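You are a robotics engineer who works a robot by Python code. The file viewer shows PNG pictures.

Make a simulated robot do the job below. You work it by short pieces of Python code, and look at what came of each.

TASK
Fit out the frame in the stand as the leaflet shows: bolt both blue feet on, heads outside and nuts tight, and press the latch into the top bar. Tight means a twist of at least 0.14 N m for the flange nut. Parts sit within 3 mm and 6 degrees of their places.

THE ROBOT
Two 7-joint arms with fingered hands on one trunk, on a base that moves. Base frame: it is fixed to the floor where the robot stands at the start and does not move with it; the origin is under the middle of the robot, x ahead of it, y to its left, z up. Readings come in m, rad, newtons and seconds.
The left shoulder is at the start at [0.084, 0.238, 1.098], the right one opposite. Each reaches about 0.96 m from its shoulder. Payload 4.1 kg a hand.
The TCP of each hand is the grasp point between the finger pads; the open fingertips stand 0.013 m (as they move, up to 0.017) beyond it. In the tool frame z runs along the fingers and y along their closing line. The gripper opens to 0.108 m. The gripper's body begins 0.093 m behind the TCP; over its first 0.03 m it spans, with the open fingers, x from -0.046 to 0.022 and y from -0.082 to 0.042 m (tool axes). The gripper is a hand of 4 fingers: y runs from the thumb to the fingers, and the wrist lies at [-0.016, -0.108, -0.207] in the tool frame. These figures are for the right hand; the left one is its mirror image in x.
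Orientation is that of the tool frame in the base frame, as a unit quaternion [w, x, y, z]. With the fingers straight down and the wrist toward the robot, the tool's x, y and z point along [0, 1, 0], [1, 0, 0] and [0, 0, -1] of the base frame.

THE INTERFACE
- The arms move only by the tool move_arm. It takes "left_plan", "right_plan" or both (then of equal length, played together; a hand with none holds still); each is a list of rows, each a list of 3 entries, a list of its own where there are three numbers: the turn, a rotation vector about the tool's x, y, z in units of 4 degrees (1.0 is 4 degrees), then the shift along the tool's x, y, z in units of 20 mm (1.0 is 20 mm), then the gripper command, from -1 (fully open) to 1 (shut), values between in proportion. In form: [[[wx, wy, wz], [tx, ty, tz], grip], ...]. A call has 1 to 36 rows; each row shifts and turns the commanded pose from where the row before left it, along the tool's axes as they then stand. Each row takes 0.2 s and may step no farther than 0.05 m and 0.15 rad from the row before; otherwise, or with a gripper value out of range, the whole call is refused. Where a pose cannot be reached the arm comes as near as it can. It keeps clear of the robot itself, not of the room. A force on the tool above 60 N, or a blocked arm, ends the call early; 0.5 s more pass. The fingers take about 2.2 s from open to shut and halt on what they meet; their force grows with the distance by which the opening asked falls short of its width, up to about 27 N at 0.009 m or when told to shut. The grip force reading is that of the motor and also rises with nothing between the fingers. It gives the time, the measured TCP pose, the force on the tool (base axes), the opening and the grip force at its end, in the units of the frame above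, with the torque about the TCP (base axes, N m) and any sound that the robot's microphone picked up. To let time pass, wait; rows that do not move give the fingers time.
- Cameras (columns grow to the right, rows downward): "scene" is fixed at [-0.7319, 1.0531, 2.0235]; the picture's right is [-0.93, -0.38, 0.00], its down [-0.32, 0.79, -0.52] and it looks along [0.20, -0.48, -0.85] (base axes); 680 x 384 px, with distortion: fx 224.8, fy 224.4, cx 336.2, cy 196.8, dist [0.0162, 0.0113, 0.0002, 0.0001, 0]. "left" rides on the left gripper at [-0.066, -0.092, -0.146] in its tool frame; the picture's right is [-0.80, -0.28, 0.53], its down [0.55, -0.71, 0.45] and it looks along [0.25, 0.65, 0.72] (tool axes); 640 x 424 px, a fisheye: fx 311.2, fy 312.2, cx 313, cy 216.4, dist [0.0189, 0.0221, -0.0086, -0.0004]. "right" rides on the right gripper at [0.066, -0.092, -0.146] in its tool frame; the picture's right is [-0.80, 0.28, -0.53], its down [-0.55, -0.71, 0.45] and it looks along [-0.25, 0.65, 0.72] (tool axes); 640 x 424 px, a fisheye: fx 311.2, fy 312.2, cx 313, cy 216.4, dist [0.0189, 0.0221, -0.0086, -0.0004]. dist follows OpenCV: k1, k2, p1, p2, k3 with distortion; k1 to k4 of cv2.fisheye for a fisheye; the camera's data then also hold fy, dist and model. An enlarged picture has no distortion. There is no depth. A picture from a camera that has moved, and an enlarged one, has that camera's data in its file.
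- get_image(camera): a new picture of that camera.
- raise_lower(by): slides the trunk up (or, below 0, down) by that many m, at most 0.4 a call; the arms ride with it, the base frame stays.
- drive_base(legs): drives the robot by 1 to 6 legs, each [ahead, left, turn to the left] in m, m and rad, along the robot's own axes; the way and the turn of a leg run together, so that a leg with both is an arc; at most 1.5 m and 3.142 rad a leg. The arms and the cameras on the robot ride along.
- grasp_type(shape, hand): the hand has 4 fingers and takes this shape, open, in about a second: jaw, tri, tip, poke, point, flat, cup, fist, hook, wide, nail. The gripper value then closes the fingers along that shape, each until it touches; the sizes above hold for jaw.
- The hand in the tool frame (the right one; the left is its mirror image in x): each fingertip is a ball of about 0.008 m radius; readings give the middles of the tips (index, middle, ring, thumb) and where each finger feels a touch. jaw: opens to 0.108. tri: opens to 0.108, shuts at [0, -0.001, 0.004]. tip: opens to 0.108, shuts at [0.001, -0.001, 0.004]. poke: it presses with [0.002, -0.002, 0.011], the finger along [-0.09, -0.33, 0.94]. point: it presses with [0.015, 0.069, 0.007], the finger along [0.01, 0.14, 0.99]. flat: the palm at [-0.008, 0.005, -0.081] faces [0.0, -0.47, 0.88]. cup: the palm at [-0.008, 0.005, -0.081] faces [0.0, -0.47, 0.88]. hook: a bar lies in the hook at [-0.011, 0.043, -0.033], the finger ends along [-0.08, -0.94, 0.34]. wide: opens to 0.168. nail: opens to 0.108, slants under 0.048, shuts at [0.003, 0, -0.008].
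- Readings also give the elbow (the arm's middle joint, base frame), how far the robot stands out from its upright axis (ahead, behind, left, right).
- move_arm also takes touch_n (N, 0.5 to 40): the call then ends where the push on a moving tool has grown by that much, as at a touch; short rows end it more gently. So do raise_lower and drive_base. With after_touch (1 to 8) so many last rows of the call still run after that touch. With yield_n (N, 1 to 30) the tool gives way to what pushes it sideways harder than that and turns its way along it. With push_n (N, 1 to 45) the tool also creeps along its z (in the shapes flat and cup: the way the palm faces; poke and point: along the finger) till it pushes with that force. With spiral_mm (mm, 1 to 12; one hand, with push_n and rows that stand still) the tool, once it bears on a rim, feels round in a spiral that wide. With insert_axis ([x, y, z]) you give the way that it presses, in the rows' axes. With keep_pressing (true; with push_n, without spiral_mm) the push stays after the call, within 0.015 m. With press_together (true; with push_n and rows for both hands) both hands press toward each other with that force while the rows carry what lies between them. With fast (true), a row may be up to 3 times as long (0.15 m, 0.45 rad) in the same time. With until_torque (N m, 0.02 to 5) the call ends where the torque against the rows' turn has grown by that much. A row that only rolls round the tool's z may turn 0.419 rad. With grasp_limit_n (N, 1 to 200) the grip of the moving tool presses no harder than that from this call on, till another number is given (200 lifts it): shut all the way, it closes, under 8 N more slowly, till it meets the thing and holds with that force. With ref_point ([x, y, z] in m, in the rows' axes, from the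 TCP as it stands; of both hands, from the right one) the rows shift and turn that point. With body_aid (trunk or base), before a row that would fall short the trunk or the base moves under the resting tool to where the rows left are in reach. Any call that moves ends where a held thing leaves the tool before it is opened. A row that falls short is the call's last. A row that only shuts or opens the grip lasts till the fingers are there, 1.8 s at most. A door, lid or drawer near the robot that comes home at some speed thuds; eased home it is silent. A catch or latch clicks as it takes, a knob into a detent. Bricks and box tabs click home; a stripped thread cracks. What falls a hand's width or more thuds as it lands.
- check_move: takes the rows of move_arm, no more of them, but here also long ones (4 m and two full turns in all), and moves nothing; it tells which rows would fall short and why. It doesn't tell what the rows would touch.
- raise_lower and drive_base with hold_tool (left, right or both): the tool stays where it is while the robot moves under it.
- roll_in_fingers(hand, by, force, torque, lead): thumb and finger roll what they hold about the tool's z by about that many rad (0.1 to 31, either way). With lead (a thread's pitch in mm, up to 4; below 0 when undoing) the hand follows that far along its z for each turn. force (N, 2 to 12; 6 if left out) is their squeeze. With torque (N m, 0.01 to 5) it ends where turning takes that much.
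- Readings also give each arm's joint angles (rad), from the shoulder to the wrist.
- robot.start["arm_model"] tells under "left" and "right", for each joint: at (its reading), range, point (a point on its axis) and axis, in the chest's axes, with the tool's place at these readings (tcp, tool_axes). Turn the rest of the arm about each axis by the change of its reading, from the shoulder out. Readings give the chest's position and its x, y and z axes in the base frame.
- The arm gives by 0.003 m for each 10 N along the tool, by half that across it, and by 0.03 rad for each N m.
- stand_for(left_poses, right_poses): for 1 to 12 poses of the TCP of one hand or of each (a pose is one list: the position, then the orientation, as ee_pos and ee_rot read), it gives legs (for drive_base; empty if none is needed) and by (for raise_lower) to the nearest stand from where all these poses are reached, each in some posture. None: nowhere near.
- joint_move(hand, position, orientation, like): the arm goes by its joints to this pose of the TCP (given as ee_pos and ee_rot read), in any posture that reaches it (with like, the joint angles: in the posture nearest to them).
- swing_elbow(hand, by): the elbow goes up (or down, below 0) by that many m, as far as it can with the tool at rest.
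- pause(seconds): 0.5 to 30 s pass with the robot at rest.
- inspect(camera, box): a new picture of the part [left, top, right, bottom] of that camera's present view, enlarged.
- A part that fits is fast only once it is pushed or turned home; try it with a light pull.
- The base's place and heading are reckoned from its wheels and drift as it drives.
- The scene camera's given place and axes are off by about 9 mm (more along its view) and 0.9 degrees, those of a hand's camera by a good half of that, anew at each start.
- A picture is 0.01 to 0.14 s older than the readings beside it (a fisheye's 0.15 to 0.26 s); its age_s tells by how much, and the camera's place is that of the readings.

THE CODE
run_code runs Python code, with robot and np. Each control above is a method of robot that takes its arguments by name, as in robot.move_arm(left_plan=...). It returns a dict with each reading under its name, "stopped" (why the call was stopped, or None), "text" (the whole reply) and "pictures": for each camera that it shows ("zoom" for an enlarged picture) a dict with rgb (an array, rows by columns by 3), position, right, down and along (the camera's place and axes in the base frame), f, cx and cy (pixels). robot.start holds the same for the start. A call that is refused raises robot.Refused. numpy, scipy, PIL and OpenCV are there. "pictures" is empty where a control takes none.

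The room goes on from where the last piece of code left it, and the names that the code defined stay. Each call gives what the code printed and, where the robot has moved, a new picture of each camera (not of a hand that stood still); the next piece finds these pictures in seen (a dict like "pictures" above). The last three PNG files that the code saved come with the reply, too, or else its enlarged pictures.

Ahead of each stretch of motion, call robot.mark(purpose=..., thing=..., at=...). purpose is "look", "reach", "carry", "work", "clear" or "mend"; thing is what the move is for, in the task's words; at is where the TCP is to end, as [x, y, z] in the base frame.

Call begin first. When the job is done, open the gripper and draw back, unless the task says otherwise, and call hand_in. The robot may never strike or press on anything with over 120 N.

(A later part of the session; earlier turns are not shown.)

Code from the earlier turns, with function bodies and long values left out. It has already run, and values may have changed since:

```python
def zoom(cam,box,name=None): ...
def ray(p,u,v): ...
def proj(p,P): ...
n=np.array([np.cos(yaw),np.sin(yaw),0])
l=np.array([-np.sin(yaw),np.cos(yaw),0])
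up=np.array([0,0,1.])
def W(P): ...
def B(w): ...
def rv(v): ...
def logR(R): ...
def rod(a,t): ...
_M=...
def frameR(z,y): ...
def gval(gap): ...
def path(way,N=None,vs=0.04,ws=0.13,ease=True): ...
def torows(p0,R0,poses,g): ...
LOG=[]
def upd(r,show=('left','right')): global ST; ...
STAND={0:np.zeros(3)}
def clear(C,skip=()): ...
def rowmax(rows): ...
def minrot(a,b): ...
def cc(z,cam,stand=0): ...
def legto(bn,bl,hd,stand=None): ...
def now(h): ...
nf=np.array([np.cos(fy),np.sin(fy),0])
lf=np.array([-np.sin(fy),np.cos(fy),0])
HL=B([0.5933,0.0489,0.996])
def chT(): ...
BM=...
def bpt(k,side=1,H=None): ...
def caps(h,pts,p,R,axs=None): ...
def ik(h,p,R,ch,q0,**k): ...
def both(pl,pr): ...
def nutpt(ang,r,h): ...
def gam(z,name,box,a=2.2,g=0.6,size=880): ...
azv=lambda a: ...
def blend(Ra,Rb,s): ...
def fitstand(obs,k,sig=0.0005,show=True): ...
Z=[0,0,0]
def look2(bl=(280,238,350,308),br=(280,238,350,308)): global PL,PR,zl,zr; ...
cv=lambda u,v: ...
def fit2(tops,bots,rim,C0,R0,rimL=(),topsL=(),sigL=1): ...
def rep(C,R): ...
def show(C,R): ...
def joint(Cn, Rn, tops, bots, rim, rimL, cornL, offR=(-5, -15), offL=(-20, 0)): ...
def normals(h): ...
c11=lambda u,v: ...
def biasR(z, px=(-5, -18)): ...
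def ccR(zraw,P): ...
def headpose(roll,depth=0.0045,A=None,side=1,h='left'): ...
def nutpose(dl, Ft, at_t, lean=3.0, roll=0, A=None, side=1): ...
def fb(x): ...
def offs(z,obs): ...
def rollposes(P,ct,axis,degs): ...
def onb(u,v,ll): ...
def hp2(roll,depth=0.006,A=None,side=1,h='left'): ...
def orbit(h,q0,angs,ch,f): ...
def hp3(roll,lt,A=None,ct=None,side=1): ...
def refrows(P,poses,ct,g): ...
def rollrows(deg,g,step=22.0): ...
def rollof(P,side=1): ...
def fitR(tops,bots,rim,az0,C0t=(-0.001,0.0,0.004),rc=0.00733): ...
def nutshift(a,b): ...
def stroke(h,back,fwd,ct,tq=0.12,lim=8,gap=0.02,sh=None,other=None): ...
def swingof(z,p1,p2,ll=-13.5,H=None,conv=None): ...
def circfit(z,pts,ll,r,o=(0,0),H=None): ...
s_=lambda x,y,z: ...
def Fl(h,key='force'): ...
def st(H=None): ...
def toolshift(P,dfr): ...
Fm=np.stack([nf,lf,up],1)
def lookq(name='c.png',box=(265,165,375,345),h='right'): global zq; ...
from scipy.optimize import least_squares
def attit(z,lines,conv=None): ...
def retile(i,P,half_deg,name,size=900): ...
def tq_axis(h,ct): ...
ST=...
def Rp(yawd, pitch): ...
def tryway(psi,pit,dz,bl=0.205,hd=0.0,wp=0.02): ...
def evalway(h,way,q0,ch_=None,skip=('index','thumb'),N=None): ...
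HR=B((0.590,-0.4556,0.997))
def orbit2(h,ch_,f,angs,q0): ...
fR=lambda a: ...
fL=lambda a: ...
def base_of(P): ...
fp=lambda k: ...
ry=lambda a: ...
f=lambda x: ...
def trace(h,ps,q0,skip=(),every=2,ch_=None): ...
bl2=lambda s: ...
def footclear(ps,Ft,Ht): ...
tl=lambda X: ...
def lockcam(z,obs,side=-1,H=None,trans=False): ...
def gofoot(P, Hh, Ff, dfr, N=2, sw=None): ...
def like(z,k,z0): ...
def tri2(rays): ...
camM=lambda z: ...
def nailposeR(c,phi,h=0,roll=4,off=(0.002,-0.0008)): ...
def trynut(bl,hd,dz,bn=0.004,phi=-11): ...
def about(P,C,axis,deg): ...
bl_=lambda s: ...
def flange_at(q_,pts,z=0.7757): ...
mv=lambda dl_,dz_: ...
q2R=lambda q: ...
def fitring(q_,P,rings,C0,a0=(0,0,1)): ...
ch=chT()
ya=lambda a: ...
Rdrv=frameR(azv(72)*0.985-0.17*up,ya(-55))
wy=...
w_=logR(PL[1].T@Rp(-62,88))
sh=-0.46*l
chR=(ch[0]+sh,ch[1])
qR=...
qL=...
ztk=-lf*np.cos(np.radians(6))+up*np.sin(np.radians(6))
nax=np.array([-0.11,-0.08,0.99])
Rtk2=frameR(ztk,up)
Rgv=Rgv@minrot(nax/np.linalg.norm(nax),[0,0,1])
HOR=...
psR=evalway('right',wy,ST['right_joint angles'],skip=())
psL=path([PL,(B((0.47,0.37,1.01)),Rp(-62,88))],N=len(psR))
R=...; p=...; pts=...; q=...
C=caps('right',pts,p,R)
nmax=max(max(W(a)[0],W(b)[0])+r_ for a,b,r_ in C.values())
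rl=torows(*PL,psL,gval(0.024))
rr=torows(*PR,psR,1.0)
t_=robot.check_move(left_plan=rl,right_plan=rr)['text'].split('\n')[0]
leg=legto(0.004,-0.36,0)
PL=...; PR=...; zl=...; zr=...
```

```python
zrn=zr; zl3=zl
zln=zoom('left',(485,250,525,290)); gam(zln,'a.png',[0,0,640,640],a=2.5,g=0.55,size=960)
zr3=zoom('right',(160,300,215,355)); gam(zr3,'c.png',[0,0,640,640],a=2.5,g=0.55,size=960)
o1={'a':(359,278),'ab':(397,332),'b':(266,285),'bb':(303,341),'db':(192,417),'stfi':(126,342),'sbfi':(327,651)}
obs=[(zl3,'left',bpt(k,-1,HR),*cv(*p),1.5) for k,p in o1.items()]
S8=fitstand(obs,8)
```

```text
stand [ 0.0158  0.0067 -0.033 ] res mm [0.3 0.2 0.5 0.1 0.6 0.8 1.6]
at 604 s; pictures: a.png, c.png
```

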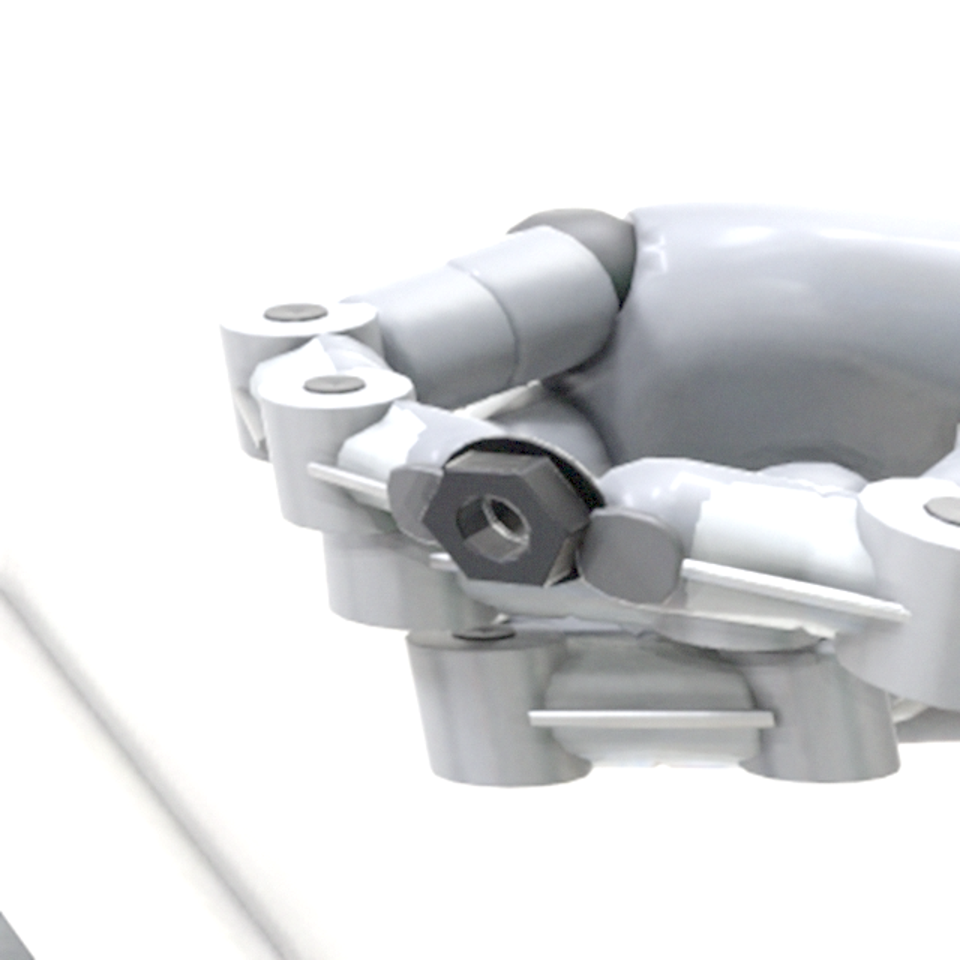

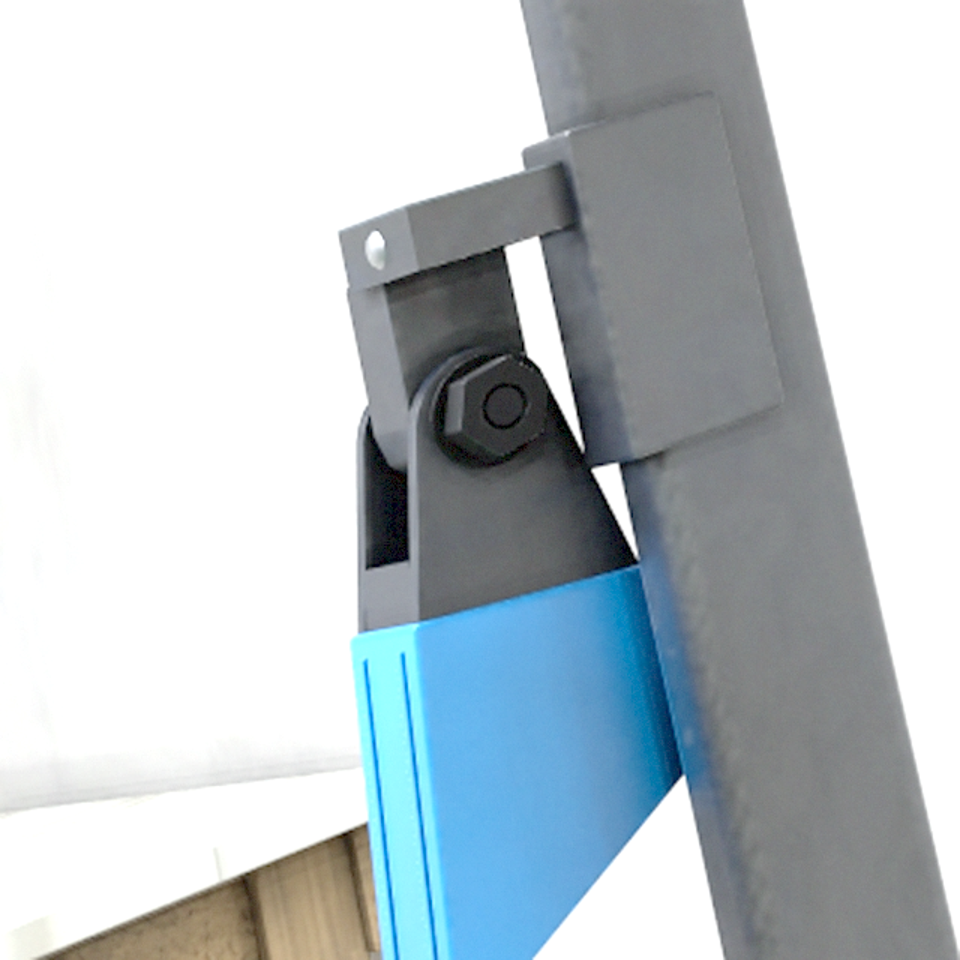

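```python
o2={'a':(339,231),'b':(407,207),'bb':(419,270),'db':(578,226),'stfi':(566,132),'sbfi':(634,458)}
STAND[8]=fitstand(obs+[(zr3,'right',bpt(k,1,HL),*cv(*p),2.5) for k,p in o2.items()],8); ch=chT(); PL=now('left'); PR=now('right'); print(W(ch[0]),W(PR[0]),W(PL[0]))
cLn=cc(zln,'left',8); cRn=ccR(zrn,PR)
def nutfit2(C0,R0,cams,hexL,botL,rimR,hexR,shiftL=True):
    """C: middle of the hex end; R[:,2] from the hex end to the flange.  The left camera may be off by a shift."""
    cL_,cR_=cams
    def pick(z,p,h,C,R):
        pp=(proj(z,[C+R@nutpt(a,0.00742,h) for a in range(0,360,60)])+0.5)*1.5-0.5; return pp
    ppL=pick(cL_,None,0,C0,R0); offL=np.mean(hexL,0)-ppL.mean(0) if len(hexL)==6 else np.zeros(2)
    pts=[(0,p,nutpt(60*np.argmin(np.linalg.norm(pick(cL_,p,h,C0,R0)+offL-np.array(p),axis=1)),0.00742,h)) for ps_,h in ((hexL,0),(botL,0.0053)) for p in ps_]
    pts+=[(1,p,nutpt(60*np.argmin(np.linalg.norm(pick(cR_,p,0,C0,R0)-np.array(p),axis=1)),0.00742,0)) for p in hexR]
    def f(x):
        R=rv(x[:3])@R0; C=C0+x[3:6]; r=[]
        for c_,p,X in pts:
            o,d=ray(cams[c_],*cv(*p)); Y=C+R@X-o-(x[6:9] if c_==0 else 0); r+=list((Y-d*(Y@d))/0.0002)
        for p in rimR:
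            o,d=ray(cR_,*cv(*p)); a=R[:,2]; q=C+0.0067*a; X=o+d*((q-o)@a)/(d@a); r.append((np.linalg.norm(X-q)-0.0085)/0.00015)
        zf=(PR[1].T@(C+0.0067*R[:,2]-PR[0]))[2]
        return np.r_[r,x[6:9]/0.002,(zf+0.0015)/0.0006]
    s=least_squares(f,np.zeros(9),x_scale=1e-3,loss='soft_l1'); print('res',np.abs(s.fun).max().round(1),np.sqrt(np.mean(s.fun**2)).round(2),'left cam shift',(s.x[6:9]@Fm*1000).round(1))
    return C0+s.x[3:6],rv(s.x[:3])@R0,s.x[6:9]
C0=PR[0]+PR[1]@np.array([0.0035,0.001,0.005]); zz=-PR[1][:,2]; xx=PR[1][:,1]; R0=np.stack([xx,np.cross(zz,xx),zz],1)
Cn,Rn_,shL=nutfit2(C0,R0,(cLn,cRn),[(421,521),(443,471),(513,474),(565,531),(545,585),(469,578)],[(470,449),(543,456),(590,513),(574,571)],[(448,282),(385,292),(340,330),(321,392),(330,460),(358,512),(603,403),(608,430)],[(281,467),(354,592)])
rep(Cn,Rn_)
```

```text
stand [ 0.023   0.0219 -0.0566] res mm [0.5 0.2 0.2 0.2 0.7 0.6 1.8 1.3 0.7 0.7 0.3 1.2 1.6]
[ 0.0062 -0.3313  1.1109] [ 0.486  -0.4237  1.0114] [ 0.4764 -0.0666  1.0085]
res 2.4 0.94 left cam shift [-1.   0.6  2.3]
R hex end [3.4 1.4 5.5] flange [ 4.2  1.5 -1.3] axis [ 0.121  0.002 -0.993] corner az 38.7
L hex end [-149.9   17.5  317.3] flange [-154.5   19.1  322.1] axis [-0.667  0.227  0.709] corner az 43.1
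W axis [-0.272 -0.941  0.2  ] hex end [ 0.4857 -0.4178  1.0141]
at 604 s; pictures: none, as the robot has not moved
```

```python
def taker(Cn,Rn_,back=0.0):
    cs=[Rn_@nutpt(a,1,0) for a in range(0,360,60)]; y=max(cs,key=lambda c:c@(up-0.15*nf)); R=frameR(Rn_[:,2],y)
    return Cn-R@np.array([-0.0007,-0.0006,0.0018+back]),R
Tk=taker(Cn-shL,Rn_,0.024); print(W(Tk[0]),[W(Tk[1][:,i]).round(2) for i in range(3)],np.degrees(np.arccos(abs(Tk[1][:,1]@PR[1][:,1]))))
wy=[PL,(Tk[0]-0.09*Tk[1][:,2],blend(PL[1],Tk[1],0.85)),Tk]
psL=evalway('left',wy,ST['left_joint angles'],skip=(),N=12); print(both(psL,[PR]*len(psL)))
rl=torows(*PL,psL,gval(0.024)); t_=robot.check_move(left_plan=rl)['text'].split('\n')[0]; print(t_,rowmax(rl))
if 'short' not in t_:
    robot.mark(purpose='reach',thing='flange nut',at=base_of(taker(Cn,Rn_)[0]))
    r=upd(robot.move_arm(left_plan=rl))
    look2((290,245,370,325),(280,232,360,312))
```

```text
[ 0.4944 -0.3941  1.0073] [array([ 0.96, -0.25,  0.14]), array([-0.08,  0.23,  0.97]), array([-0.27, -0.94,  0.2 ])] 51.28653231628138
left 12 err 0.000 margin 0.32 [ 0.6   1.56 -1.37  2.2   0.92  1.27  0.14] clear (np.float64(0.029), 'wrist', 'footL') 4 qend [ 0.86  0.6  -1.28  1.64  0.5   1.24  0.58] elbow [0.39 0.05 0.92]
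(np.float64(0.052), 'index', 'index', 11)
every row is in reach (np.float64(0.08276528548718079), np.float64(0.030662739732444357))
t 607.4 stopped: None
left W [ 0.4881 -0.3841  1.0077] F(W) [-0.7258  0.3914 -0.1   ] T(W) [ 0.0097 -0.0025 -0.03  ] gap 0.023 gf 0.0 elbowW [0.3799 0.0652 0.9665] q [0.997, 0.667, -1.475, 1.7, 0.667, 1.312, 0.424]
right W [ 0.4808 -0.4169  1.0114] F(W) [-0.3876  0.0988 -0.3   ] T(W) [0.0146 0.0169 0.03  ] gap 0.0037 gf 5.0 elbowW [ 0.1542 -0.8287  0.8241] q [0.112, 0.742, -0.522, 2.309, -0.058, 0.038, 1.623]
  > right_touch: [[0.0028, 0.0083, -0.0009], -, -, [0.0031, -0.007, -0.0013]]
  > left joints allow a turn about the tool's z of: [4.887, -4.538]
at 607 s; pictures: scene, left, a.png, b.png
```

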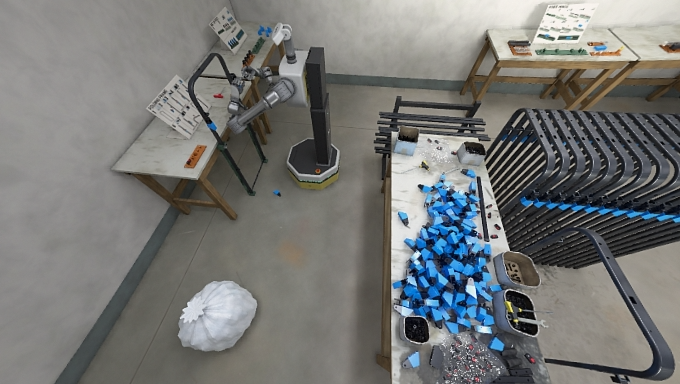

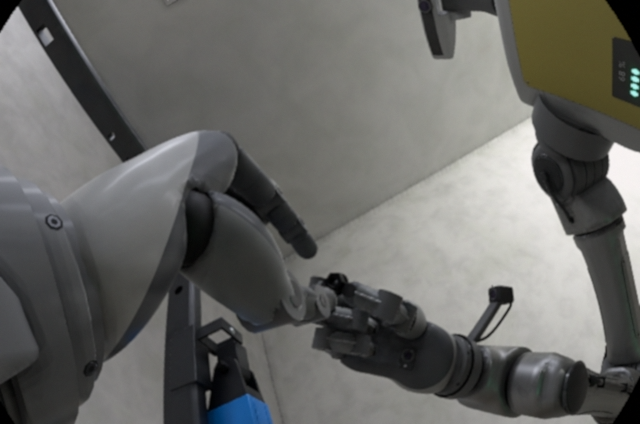

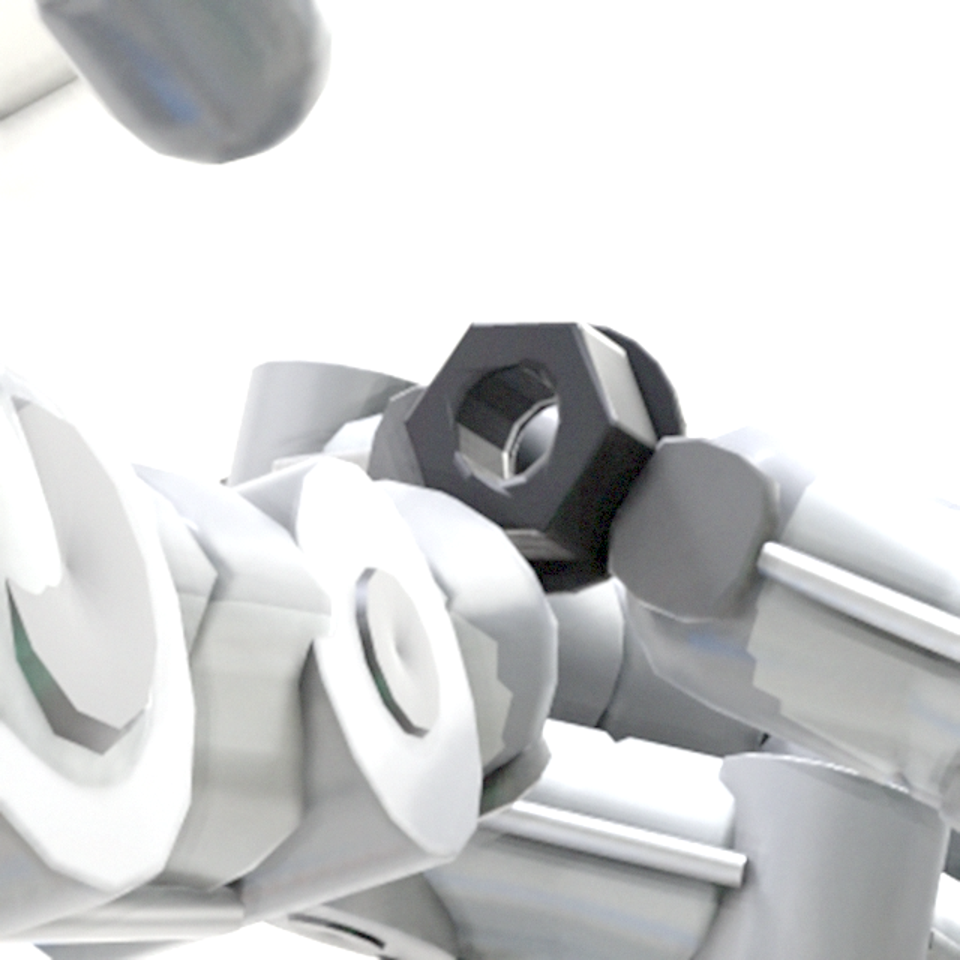

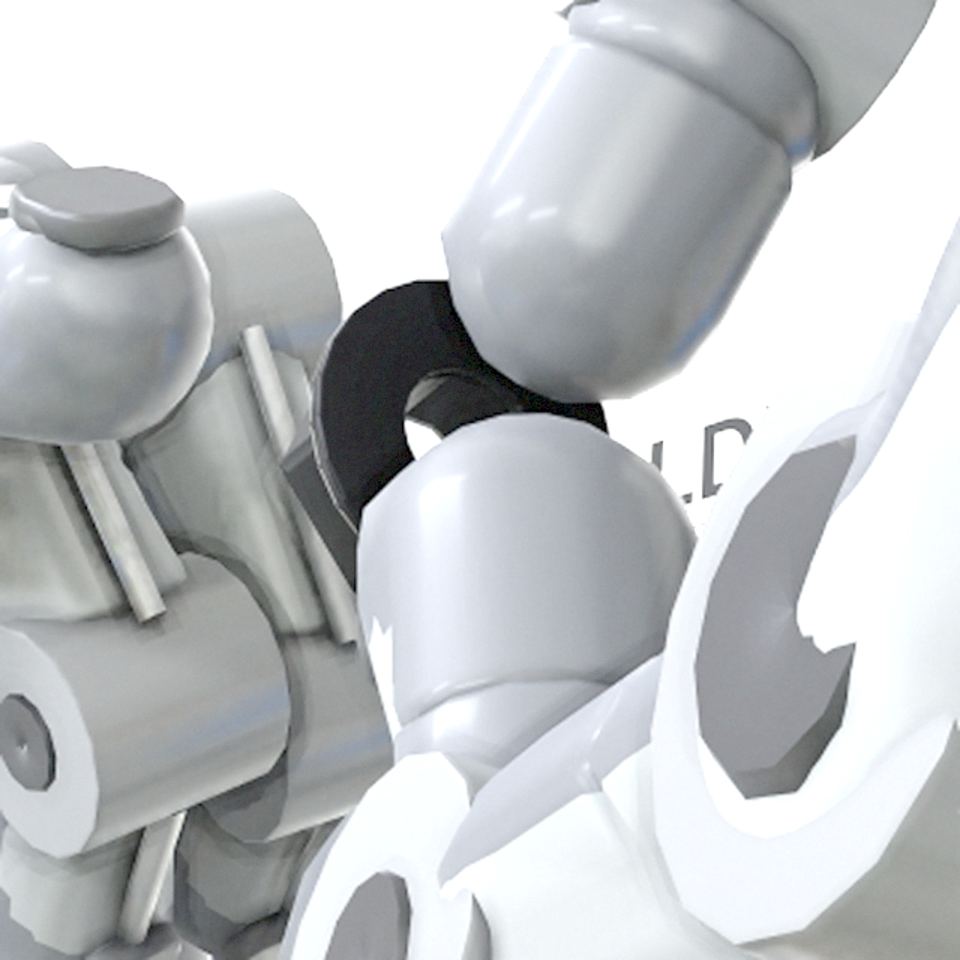

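```python
import inspect as _i
gam(zl,'a.png',[0,0,640,640],a=2.5,g=0.55,size=960); gam(zr,'b.png',[0,0,640,640],a=2.5,g=0.55,size=960)
st(HR); rep(Cn,Rn_); print(shL)
print(BM)
```

```text
left [-97.2  59.4  10.7] gap 0.023 gf 0.0 F [-0.71  0.43 -0.1 ] T [ 0.01 -0.   -0.03] touch None
right [-106.    26.9   14.4] gap 0.0037 gf 5.0 F [-0.38  0.12 -0.3 ] T [0.02 0.02 0.03] touch [[0.0028, 0.0083, -0.0009], None, None, [0.0031, -0.007, -0.0013]]
R hex end [3.6 1.5 7.9] flange [4.4 1.5 1.2] axis [ 0.122  0.003 -0.992] corner az 38.7
L hex end [-2.7  1.8 24.2] flange [-2.7  1.8 31. ] axis [-0.002  0.004  1.   ] corner az 29.9
W axis [-0.272 -0.941  0.2  ] hex end [ 0.4857 -0.4178  1.0141]
[-0.0011  0.0003  0.0023]
{'hole': (0, 8.15, 0), 'a': (-11.4, -0.9, 31.6), 'c': (16.3, -1.0, 31.6), 'b': (-11.6, -29.2, 31.6), 'ab': (-11.6, -0.9, 22.3), 'bb': (-11.6, -29.2, 22.3), 'db': (12.8, -29.2, 22.3), 'kb': (9.1, 7.9, 23.3), 'kf': (-9.1, 7.9, 23.1), 'sh': (33, -14, -5.1), 'lh': (33, -14.4, -34.4), 'stb': (36.6, -14.8, 35.3), 'stfi': (12.8, -31.9, 35.3), 'stfo': (12.7, -14.5, 35.4), 'sbfi': (12.8, -31.9, -14.4), 'holei': (0, -8.15, 0)}
at 607 s; pictures: a.png, b.png
```

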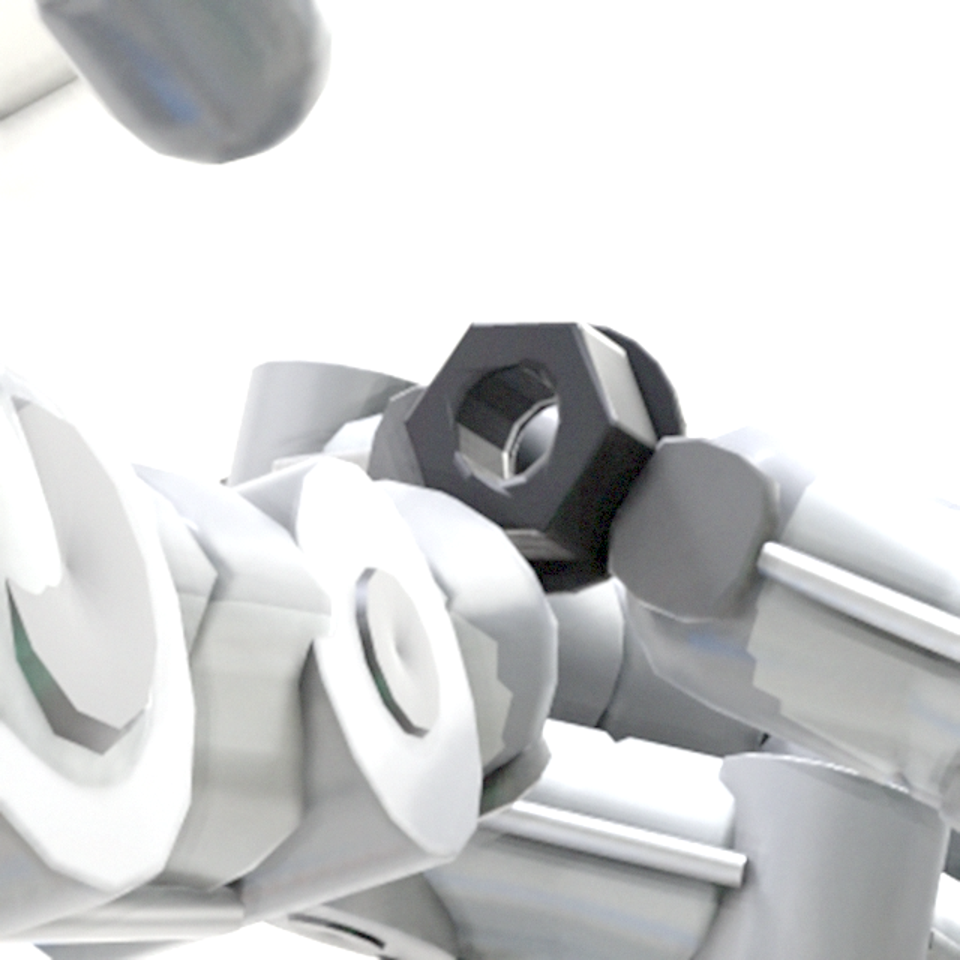

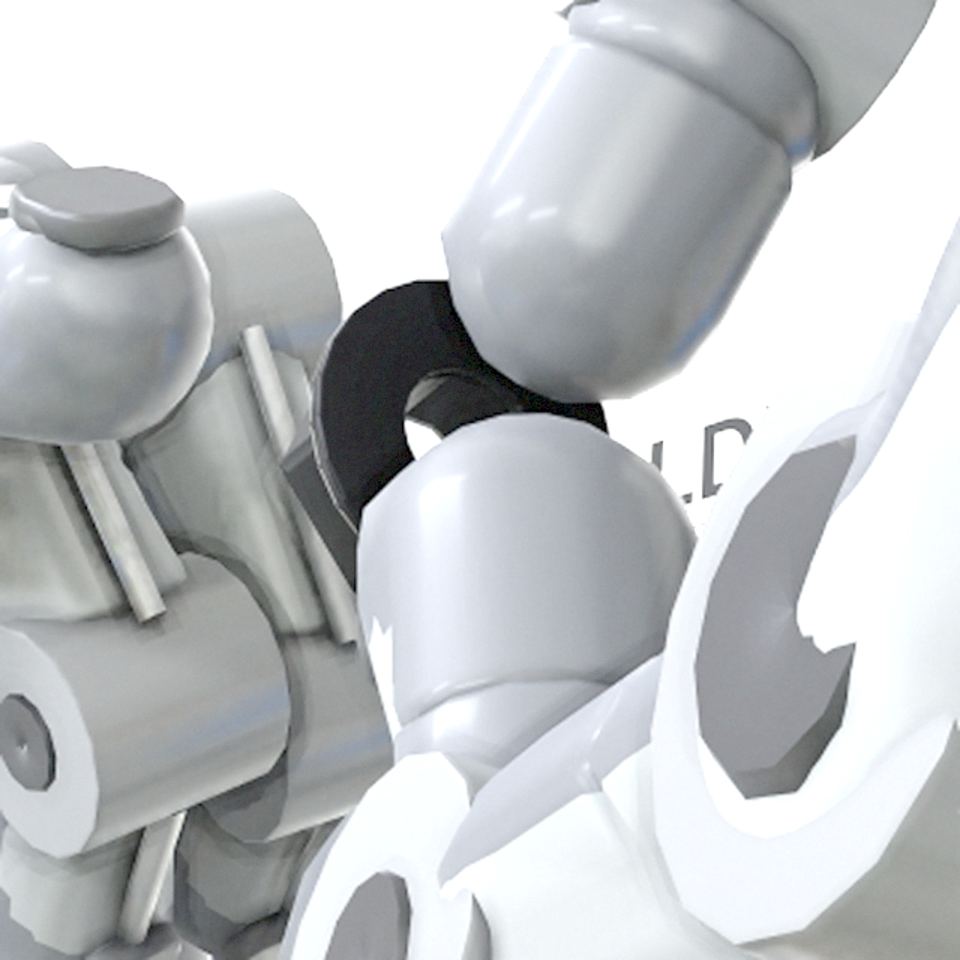

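```python
hexL=[(472,324),(575,323),(612,425),(543,532),(406,423)]
botL=[(625,350),(657,446),(578,561)]
rimR=[(448,282),(385,292),(340,330),(321,392),(330,460),(358,512),(603,403),(608,430)]
hexR=[(281,467),(354,592)]
cams=(cc(zl,'left',8),ccR(zr,PR))
print((proj(cams[0],[Cn+Rn_@nutpt(a,0.00742,0) for a in range(0,360,60)])+0.5)*1.5-0.5)
print((proj(cams[1],[Cn+Rn_@nutpt(a,0.00742,0) for a in range(0,360,60)])+0.5)*1.5-0.5)
C2,R2,sh2=nutfit2(Cn,Rn_,cams,hexL,botL,rimR,hexR); rep(C2,R2); print(sh2)
print(W(PR[0]),W(PL[0]))
print('in left tool, left cam only',(PL[1].T@(C2-sh2-PL[0])*1000).round(1))
```

```text
[[391.5225 383.2485]
 [457.8309 279.4589]
 [564.9848 275.6718]
 [608.2693 379.5261]
 [539.713  488.1758]
 [430.1535 488.0031]]
[[439.878  384.3374]
 [315.9903 366.7786]
 [257.0533 471.311 ]
 [327.2996 596.57  ]
 [455.5456 611.2061]
 [509.1563 503.628 ]]
res 2.2 0.8 left cam shift [-1.6  1.3 -0.2]
R hex end [3.5 1.  5.3] flange [ 4.1  0.9 -1.5] axis [ 0.087 -0.015 -0.996] corner az 36.9
L hex end [-2.8  1.2 26.8] flange [-2.8  1.  33.6] axis [ 0.006 -0.034  0.999] corner az 31.6
W axis [-0.261 -0.951  0.164] hex end [ 0.485  -0.4203  1.0141]
[-0.0018  0.0008 -0.0002]
[ 0.4857 -0.4262  1.0115] [ 0.495 -0.396  1.008]
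in left tool, left cam only [-1.   1.  27.6]
at 607 s; pictures: none, as the robot has not moved
```

```python
Cn,Rn_,shL=C2,R2,sh2
T=taker(Cn-shL,Rn_)
print(W(T[0]),np.degrees(np.linalg.norm(logR(PL[1].T@T[1]))).round(1), (PL[1].T@(T[0]-PL[0])*1000).round(1))
T1=taker(Cn-shL,Rn_,0.012)
poses=path([PL,T1],N=1)+path([T1,T],N=3)
rows=torows(PL[0],PL[1],poses,gval(0.022))
print(np.round([r[0]+r[1] for r in rows],2))
robot.mark(purpose='reach',thing='flange nut',at=[float(x) for x in base_of(T[0])] if not isinstance(base_of(T[0]),tuple) else [float(x) for x in base_of(T[0])[0]])
r=upd(robot.move_arm(left_plan=rows,touch_n=2.0)); st(HR)
look2((285,240,365,320),(280,232,360,312))
```

```text
[ 0.4876 -0.4199  1.0146] 2.6 [-0.3  1.6 25.8]
[[ 0.49  0.07  0.41 -0.02  0.1   0.69]
 [-0.   -0.   -0.    0.    0.    0.15]
 [ 0.    0.    0.   -0.   -0.    0.3 ]
 [ 0.    0.    0.    0.    0.    0.15]]
t 609.1 stopped: None
left W [ 0.4816 -0.4076  1.0156] F(W) [-0.5605 -0.5795  0.4   ] T(W) [ 0.0219  0.0048 -0.01  ] gap 0.0219 gf 0.2 elbowW [0.3843 0.0502 0.9615] q [1.012, 0.642, -1.464, 1.724, 0.66, 1.241, 0.389]
right W [ 0.4808 -0.417   1.0115] F(W) [-0.9272 -1.2084  0.4   ] T(W) [ 0.0074  0.0291 -0.01  ] gap 0.0037 gf 4.9 elbowW [ 0.1542 -0.8287  0.8241] q [0.112, 0.742, -0.522, 2.309, -0.058, 0.038, 1.623]
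  > left_touch: [-, -, -, [-0.0028, -0.0147, 0.0078]]
  > right_touch: [[0.0028, 0.0069, -0.0009], -, -, [0.0021, -0.0073, -0.001]]
  > left joints allow a turn about the tool's z of: [6.283, -4.538]
left [-104.7   36.2   18.6] gap 0.0219 gf 0.2 F [-0.59 -0.55  0.4 ] T [ 0.02  0.   -0.01] touch [None, None, None, [-0.0028, -0.0147, 0.0078]]
right [-106.    26.8   14.5] gap 0.0037 gf 4.9 F [-0.99 -1.16  0.4 ] T [ 0.01  0.03 -0.01] touch [[0.0028, 0.0069, -0.0009], None, None, [0.0021, -0.0073, -0.001]]
at 609 s; pictures: scene, left, a.png, b.png
```

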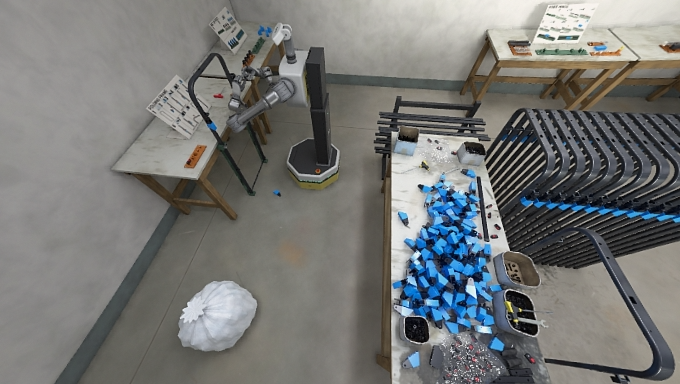

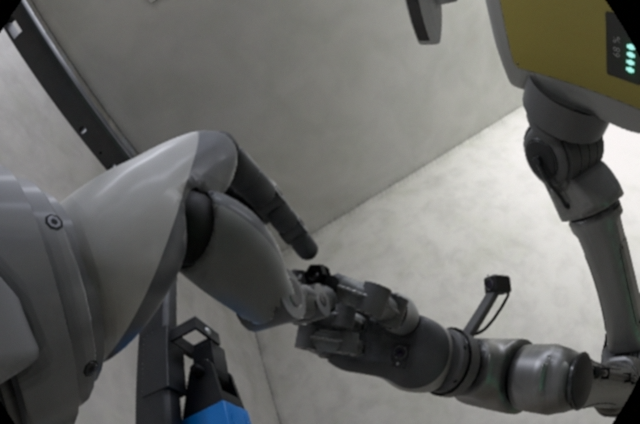

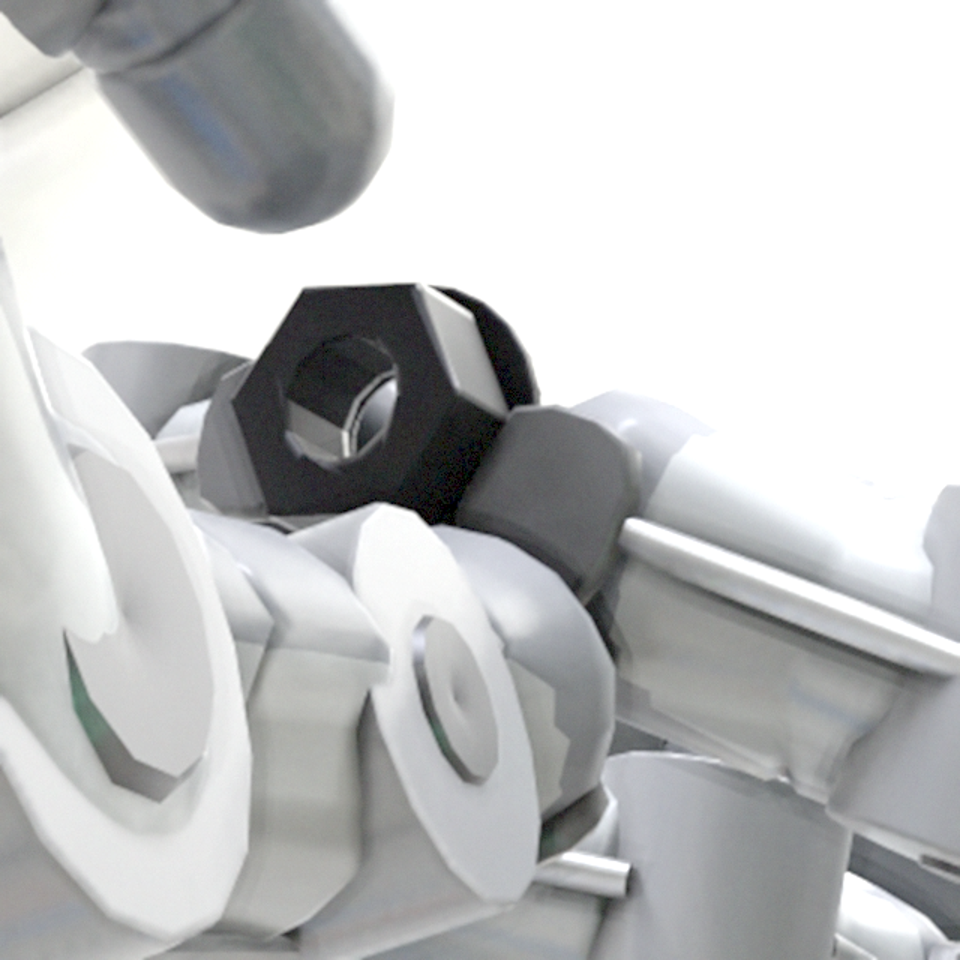

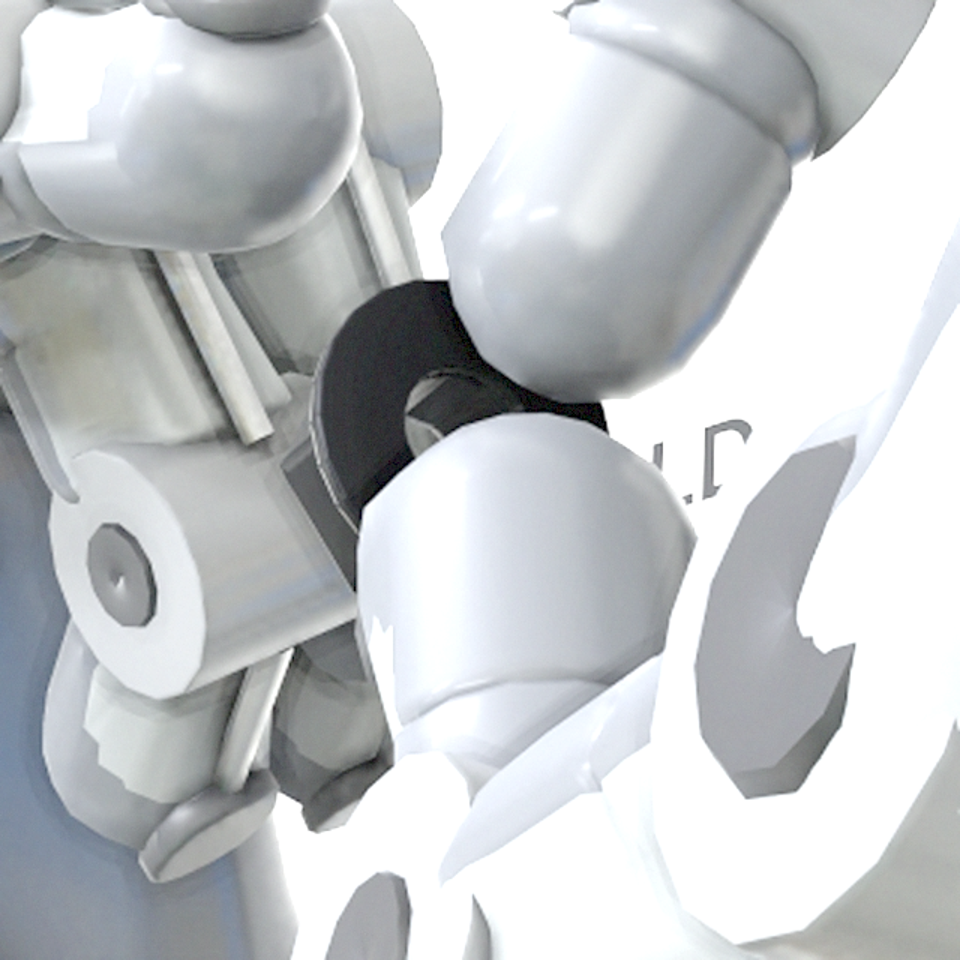

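```python
hexL=[(304,289),(417,283),(457,392),(267,513),(233,404)]
botL=[(470,313),(506,419)]
cams=(cc(zl,'left',8),ccR(zr,PR))
C2,R2,sh2=nutfit2(Cn,Rn_,cams,hexL,botL,rimR,hexR); rep(C2,R2); print(sh2)
print('in left tool, left cam only',(PL[1].T@(C2-sh2-PL[0])*1000).round(1))
for k in LOG[-1]:
    if 'tip' in k: print(k,LOG[-1][k])
# right tips in the left tool frame
for t in LOG[-1].get('right_fingertips',[]): print((PL[1].T@(PR[0]+PR[1]@np.array(t)-sh2-PL[0])*1000).round(1))
```

```text
res 1.3 0.57 left cam shift [-1.4  2.1 -0.3]
R hex end [3.6 1.  5.2] flange [ 4.2  0.9 -1.5] axis [ 0.09  -0.009 -0.996] corner az 37.5
L hex end [-1.6 -1.   1.2] flange [-1.5 -0.9  8. ] axis [0.007 0.002 1.   ] corner az 29.4
W axis [-0.259 -0.951  0.17 ] hex end [ 0.4847 -0.4204  1.0141]
[-0.0018  0.0017 -0.0003]
in left tool, left cam only [ 0.3 -1.3  3. ]
left_fingertips [[-0.0008, 0.0193, 0.0051], [0.0093, -0.0038, -0.0508], [0.0275, -0.0082, -0.0593], [0.0015, -0.02, 0.0028]]
right_fingertips [[0.0034, 0.0097, -0.0079], [-0.0089, -0.0024, -0.0617], [-0.0269, -0.005, -0.0685], [0.002, -0.0107, -0.0084]]
[ 8.2  3.  15.9]
[  9.6 -17.6  68.5]
[ 18.7 -33.9  73.6]
[ -7.2 -10.4  16.6]
at 609 s; pictures: none, as the robot has not moved
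```

```python
cm=np.array([-0.0006,-0.0011,0.002])
Rl=PL[1]@rod(np.array([0,0,1.]),np.radians(11))
T=(PL[0]+PL[1]@cm-Rl@np.array([-0.0002,-0.0005,0.0028]),Rl)
rows=torows(PL[0],PL[1],path([PL,T],N=2),gval(0.022))+[[Z,Z,1.0]]*2
robot.mark(purpose='reach',thing='flange nut',at=[float(x) for x in base_of(T[0])])
r=upd(robot.move_arm(left_plan=rows,grasp_limit_n=5)); st(HR); print(LOG[-1]['left_fingertips'],LOG[-1]['right_fingertips'])
look2((285,240,365,320),(280,232,360,312))
```

```text
t 611.4 stopped: None
left W [ 0.4813 -0.4072  1.0138] F(W) [-0.0209  0.7277  0.9   ] T(W) [-0.0363  0.0196  0.01  ] gap 0.0104 gf 5.3 elbowW [0.3914 0.0445 0.9712] q [1.038, 0.621, -1.47, 1.646, 0.56, 1.326, 0.305]
right W [ 0.4808 -0.417   1.0114] F(W) [-0.1691  0.1463 -0.5   ] T(W) [ 0.0048 -0.0219  0.03  ] gap 0.0037 gf 5.6 elbowW [ 0.1505 -0.8282  0.8214] q [0.112, 0.74, -0.522, 2.307, -0.059, 0.04, 1.623]
  > left_touch: [[-0.0018, 0.0058, 0.005], -, -, [0.0018, -0.0086, 0.0027]]
  > right_touch: [[0.0038, 0.0074, -0.0007], -, -, [0.002, -0.0072, -0.0007]]
  > left joints allow a turn about the tool's z of: [6.283, -4.712]
left [-105.    36.6   16.8] gap 0.0104 gf 5.3 F [0.01 0.73 0.9 ] T [-0.04  0.02  0.01] touch [[-0.0018, 0.0058, 0.005], None, None, [0.0018, -0.0086, 0.0027]]
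right [-106.    26.8   14.4] gap 0.0037 gf 5.6 F [-0.16  0.15 -0.5 ] T [ 0.   -0.02  0.03] touch [[0.0038, 0.0074, -0.0007], None, None, [0.002, -0.0072, -0.0007]]
[[-0.0011, 0.011, 0.005], [0.0095, -0.004, -0.058], [0.0269, -0.0081, -0.0665], [0.0, -0.0139, 0.003]] [[0.0034, 0.0097, -0.0079], [-0.0089, -0.0024, -0.0617], [-0.0269, -0.005, -0.0685], [0.002, -0.0107, -0.0084]]
at 611 s; pictures: scene, left, a.png, b.png
```

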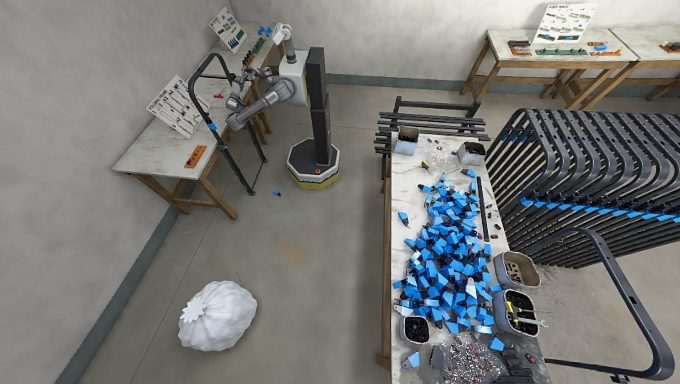

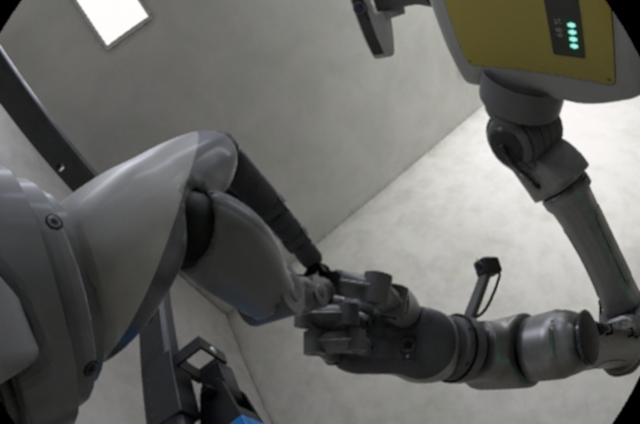

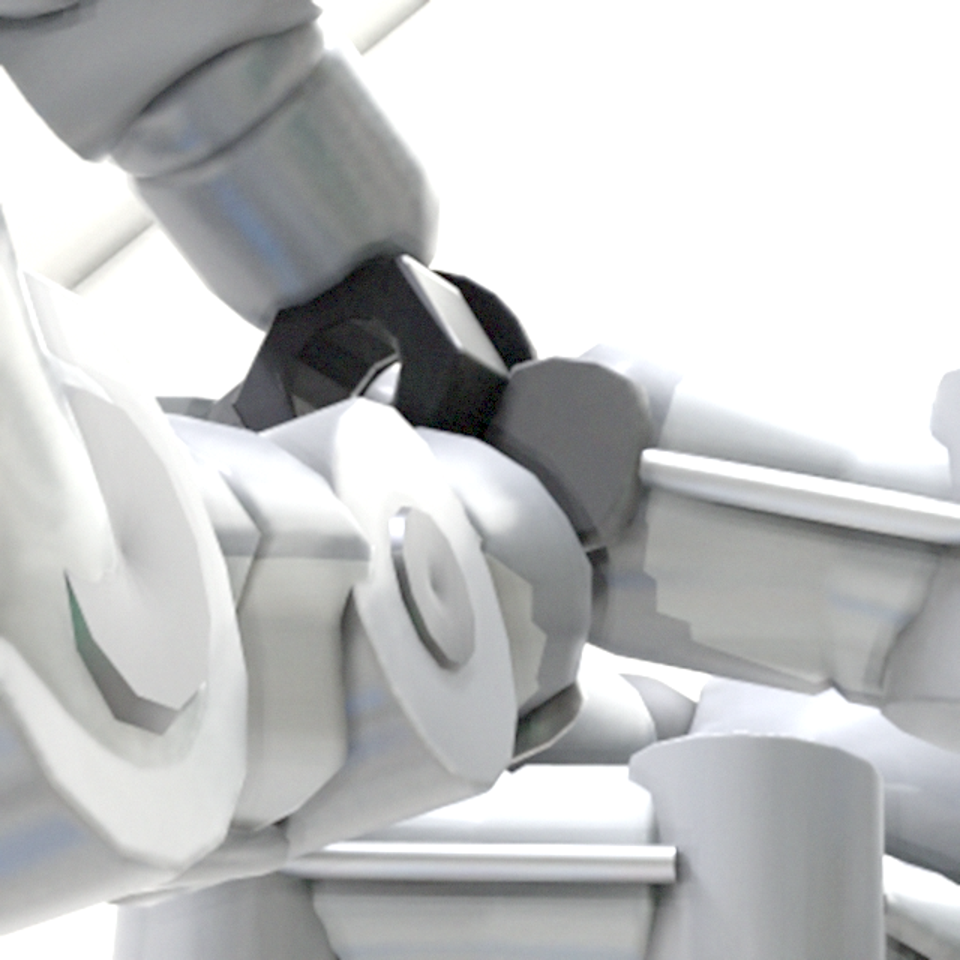

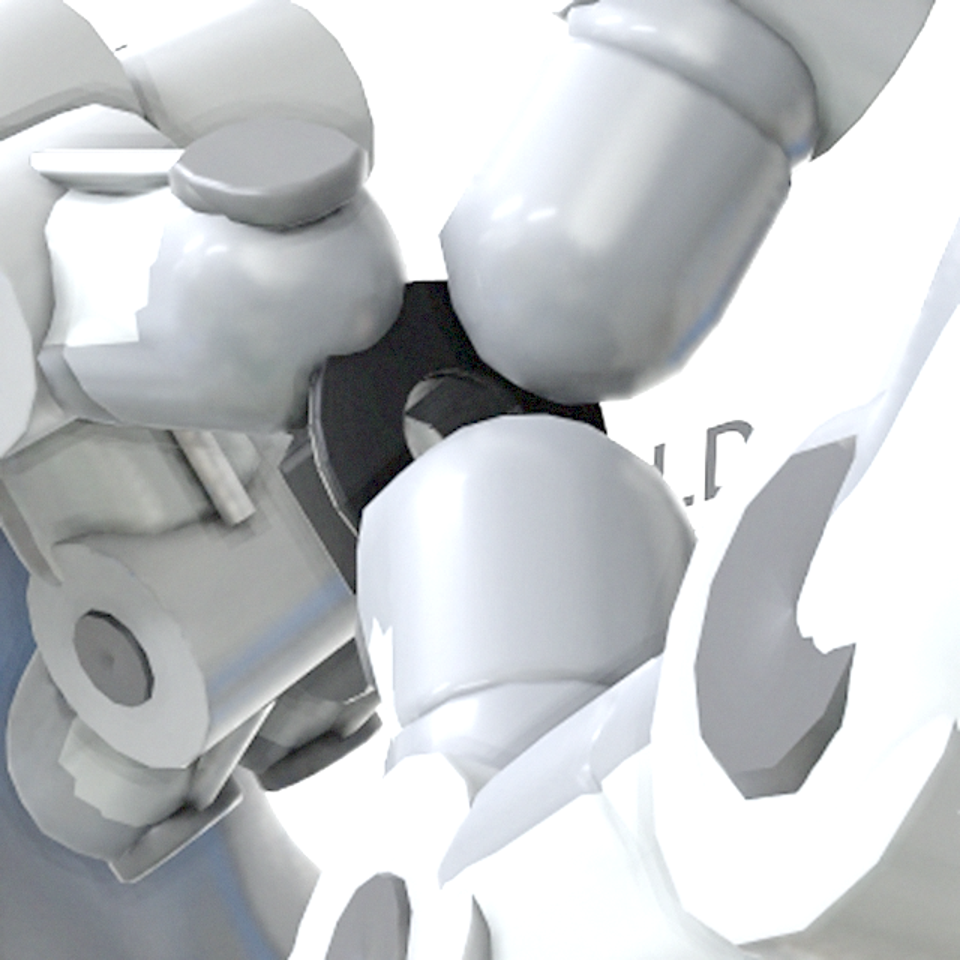

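```python
ch=chT(); ctR=np.array([0.002,0,0])
print('right now: y',W(PR[1][:,1]).round(2),'z',W(PR[1][:,2]).round(2),'roll',rollof(PR,-1), ST['right_joint angles'])
print('left now: y',W(PL[1][:,1]).round(2),'z',W(PL[1][:,2]).round(2))
a0=rollof(PR,-1)
def rollscan(h,f,q0,angs,ch_=None,skip=('index','thumb','fist')):
    q=np.array(q0); rng=_M[h]['rng']
    for a in angs:
        p,R=f(a); qp=q.copy()
        q,e,pts=ik(h,p,R,ch_ or ch,q,it=12,wpost=0.02); c=clear(caps(h,pts,p,R),skip)
        if int(round(a))%30==0: print(int(a),q.round(2),'e%.3f'%e,'m%.2f'%np.minimum(q-rng[:,0],rng[:,1]-q).min(),'elb',W(pts[3]).round(2),float(c[0]),c[1],c[2])
    return q
f=lambda a:hp3(a,0.021,A=HR,ct=ctR,side=-1)
aa=10*round(a0/10)
ps=evalway('right',[PR,(PR[0]-0.07*PR[1][:,2],PR[1]),hp3(aa,0.05,A=HR,ct=ctR,side=-1),f(aa)],ST['right_joint angles'])
q=np.array(ST['right_joint angles'])
for p,R in ps: q,e,pts=ik('right',p,R,ch,q,it=8,wpost=0.02)
print(_M['right']['rng'].round(2).tolist())
rollscan('right',f,q,np.arange(aa,aa+330,10)); print()
rollscan('right',f,q,np.arange(aa,aa-330,-10))
```

```text
right now: y [ 0.7  -0.05  0.71] z [ 0.19  0.97 -0.11] roll -45.57588281985943 [0.112, 0.74, -0.522, 2.307, -0.059, 0.04, 1.623]
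left now: y [-0.29  0.25  0.92] z [-0.27 -0.95  0.17]
right 8 err 0.000 margin 0.21 [ 0.09  0.78 -0.49  2.3  -0.03  0.08  1.64] clear (np.float64(0.033), 'fist', 'headR') 7 qend [ 0.4   0.81 -0.62  1.77  0.17  0.62  1.64] elbow [ 0.23 -0.83  0.87]
[[-1.15, 2.97], [-0.4, 2.57], [-2.57, 2.57], [0.03, 2.51], [-2.86, 2.86], [-2.01, 2.01], [-3.0, 3.0]]
-30 [ 0.38  0.91 -0.65  1.93  0.29  0.34  1.83] e0.000 m0.58 elb [ 0.21 -0.86  0.89] 0.047 palm headR
0 [ 0.45  1.09 -0.73  2.12  0.52 -0.01  2.14] e0.000 m0.39 elb [ 0.21 -0.9   0.96] 0.047 palm headR
30 [ 0.78  1.34 -1.01  2.23  0.98 -0.16  2.37] e0.000 m0.28 elb [ 0.24 -0.92  1.07] 0.047 palm headR
60 [ 1.18  1.4  -1.22  2.17  1.99 -0.43  2.04] e0.000 m0.34 elb [ 0.27 -0.91  1.16] 0.047 palm headR
90 [ 1.21  1.31 -1.1   1.96  2.33 -0.88  2.21] e0.000 m0.53 elb [ 0.3  -0.89  1.15] 0.047 palm headR
120 [ 1.24  1.18 -1.07  1.7   2.57 -1.26  2.46] e0.000 m0.29 elb [ 0.34 -0.86  1.14] 0.047 palm headR
150 [ 1.23  1.05 -1.07  1.43  2.79 -1.55  2.77] e0.000 m0.07 elb [ 0.37 -0.83  1.11] 0.047 palm headR
180 [ 1.18  0.93 -1.02  1.2   2.83 -1.77  2.97] e0.105 m0.03 elb [ 0.39 -0.8   1.08] 0.047 palm headR
210 [ 1.18  0.83 -1.11  0.94  2.83 -1.98  2.97] e0.281 m0.03 elb [ 0.41 -0.77  1.06] 0.047 palm headR
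240 [ 1.13  0.74 -1.07  0.76  2.83 -1.98  2.97] e0.447 m0.03 elb [ 0.41 -0.75  1.03] 0.047 palm headR
270 [ 1.06  0.7  -0.99  0.67  2.83 -1.98  2.97] e0.613 m0.03 elb [ 0.41 -0.74  1.  ] 0.042 wrist table

-60 [ 0.43  0.77 -0.63  1.69  0.14  0.76  1.53] e0.000 m0.82 elb [ 0.24 -0.82  0.87] 0.047 palm headR
-90 [ 0.56  0.7  -0.65  1.44  0.04  1.18  1.2 ] e0.000 m0.82 elb [ 0.29 -0.79  0.87] 0.047 palm headR
-120 [ 0.7   0.66 -0.68  1.21 -0.09  1.55  0.85] e0.000 m0.46 elb [ 0.33 -0.77  0.9 ] 0.045 wrist table
-150 [ 0.83  0.66 -0.71  1.08 -0.27  1.79  0.44] e0.000 m0.22 elb [ 0.36 -0.76  0.93] 0.047 palm headR
-180 [ 0.9   0.72 -0.73  1.08 -0.49  1.87 -0.  ] e0.000 m0.14 elb [ 0.38 -0.77  0.97] 0.047 palm headR
-210 [ 0.93  0.82 -0.71  1.2  -0.72  1.77 -0.41] e0.000 m0.24 elb [ 0.37 -0.8   0.99] 0.047 palm headR
-240 [ 0.89  0.93 -0.67  1.4  -0.91  1.56 -0.75] e0.000 m0.45 elb [ 0.34 -0.83  1.01] 0.047 palm headR
-270 [ 0.8   1.02 -0.61  1.6  -1.09  1.27 -1.06] e0.000 m0.74 elb [ 0.31 -0.86  1.01] 0.047 palm headR
-300 [ 0.65  1.07 -0.53  1.77 -1.25  0.94 -1.38] e0.000 m0.74 elb [ 0.27 -0.88  0.99] 0.047 palm headR
-330 [ 0.48  1.01 -0.43  1.85 -1.34  0.63 -1.82] e0.000 m0.67 elb [ 0.23 -0.88  0.94] 0.047 palm headR
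-360 [ 0.32  0.76 -0.27  1.81 -1.23  0.53 -2.57] e0.000 m0.43 elb [ 0.21 -0.83  0.85] 0.047 palm headR
at 611 s; pictures: none, as the robot has not moved
```

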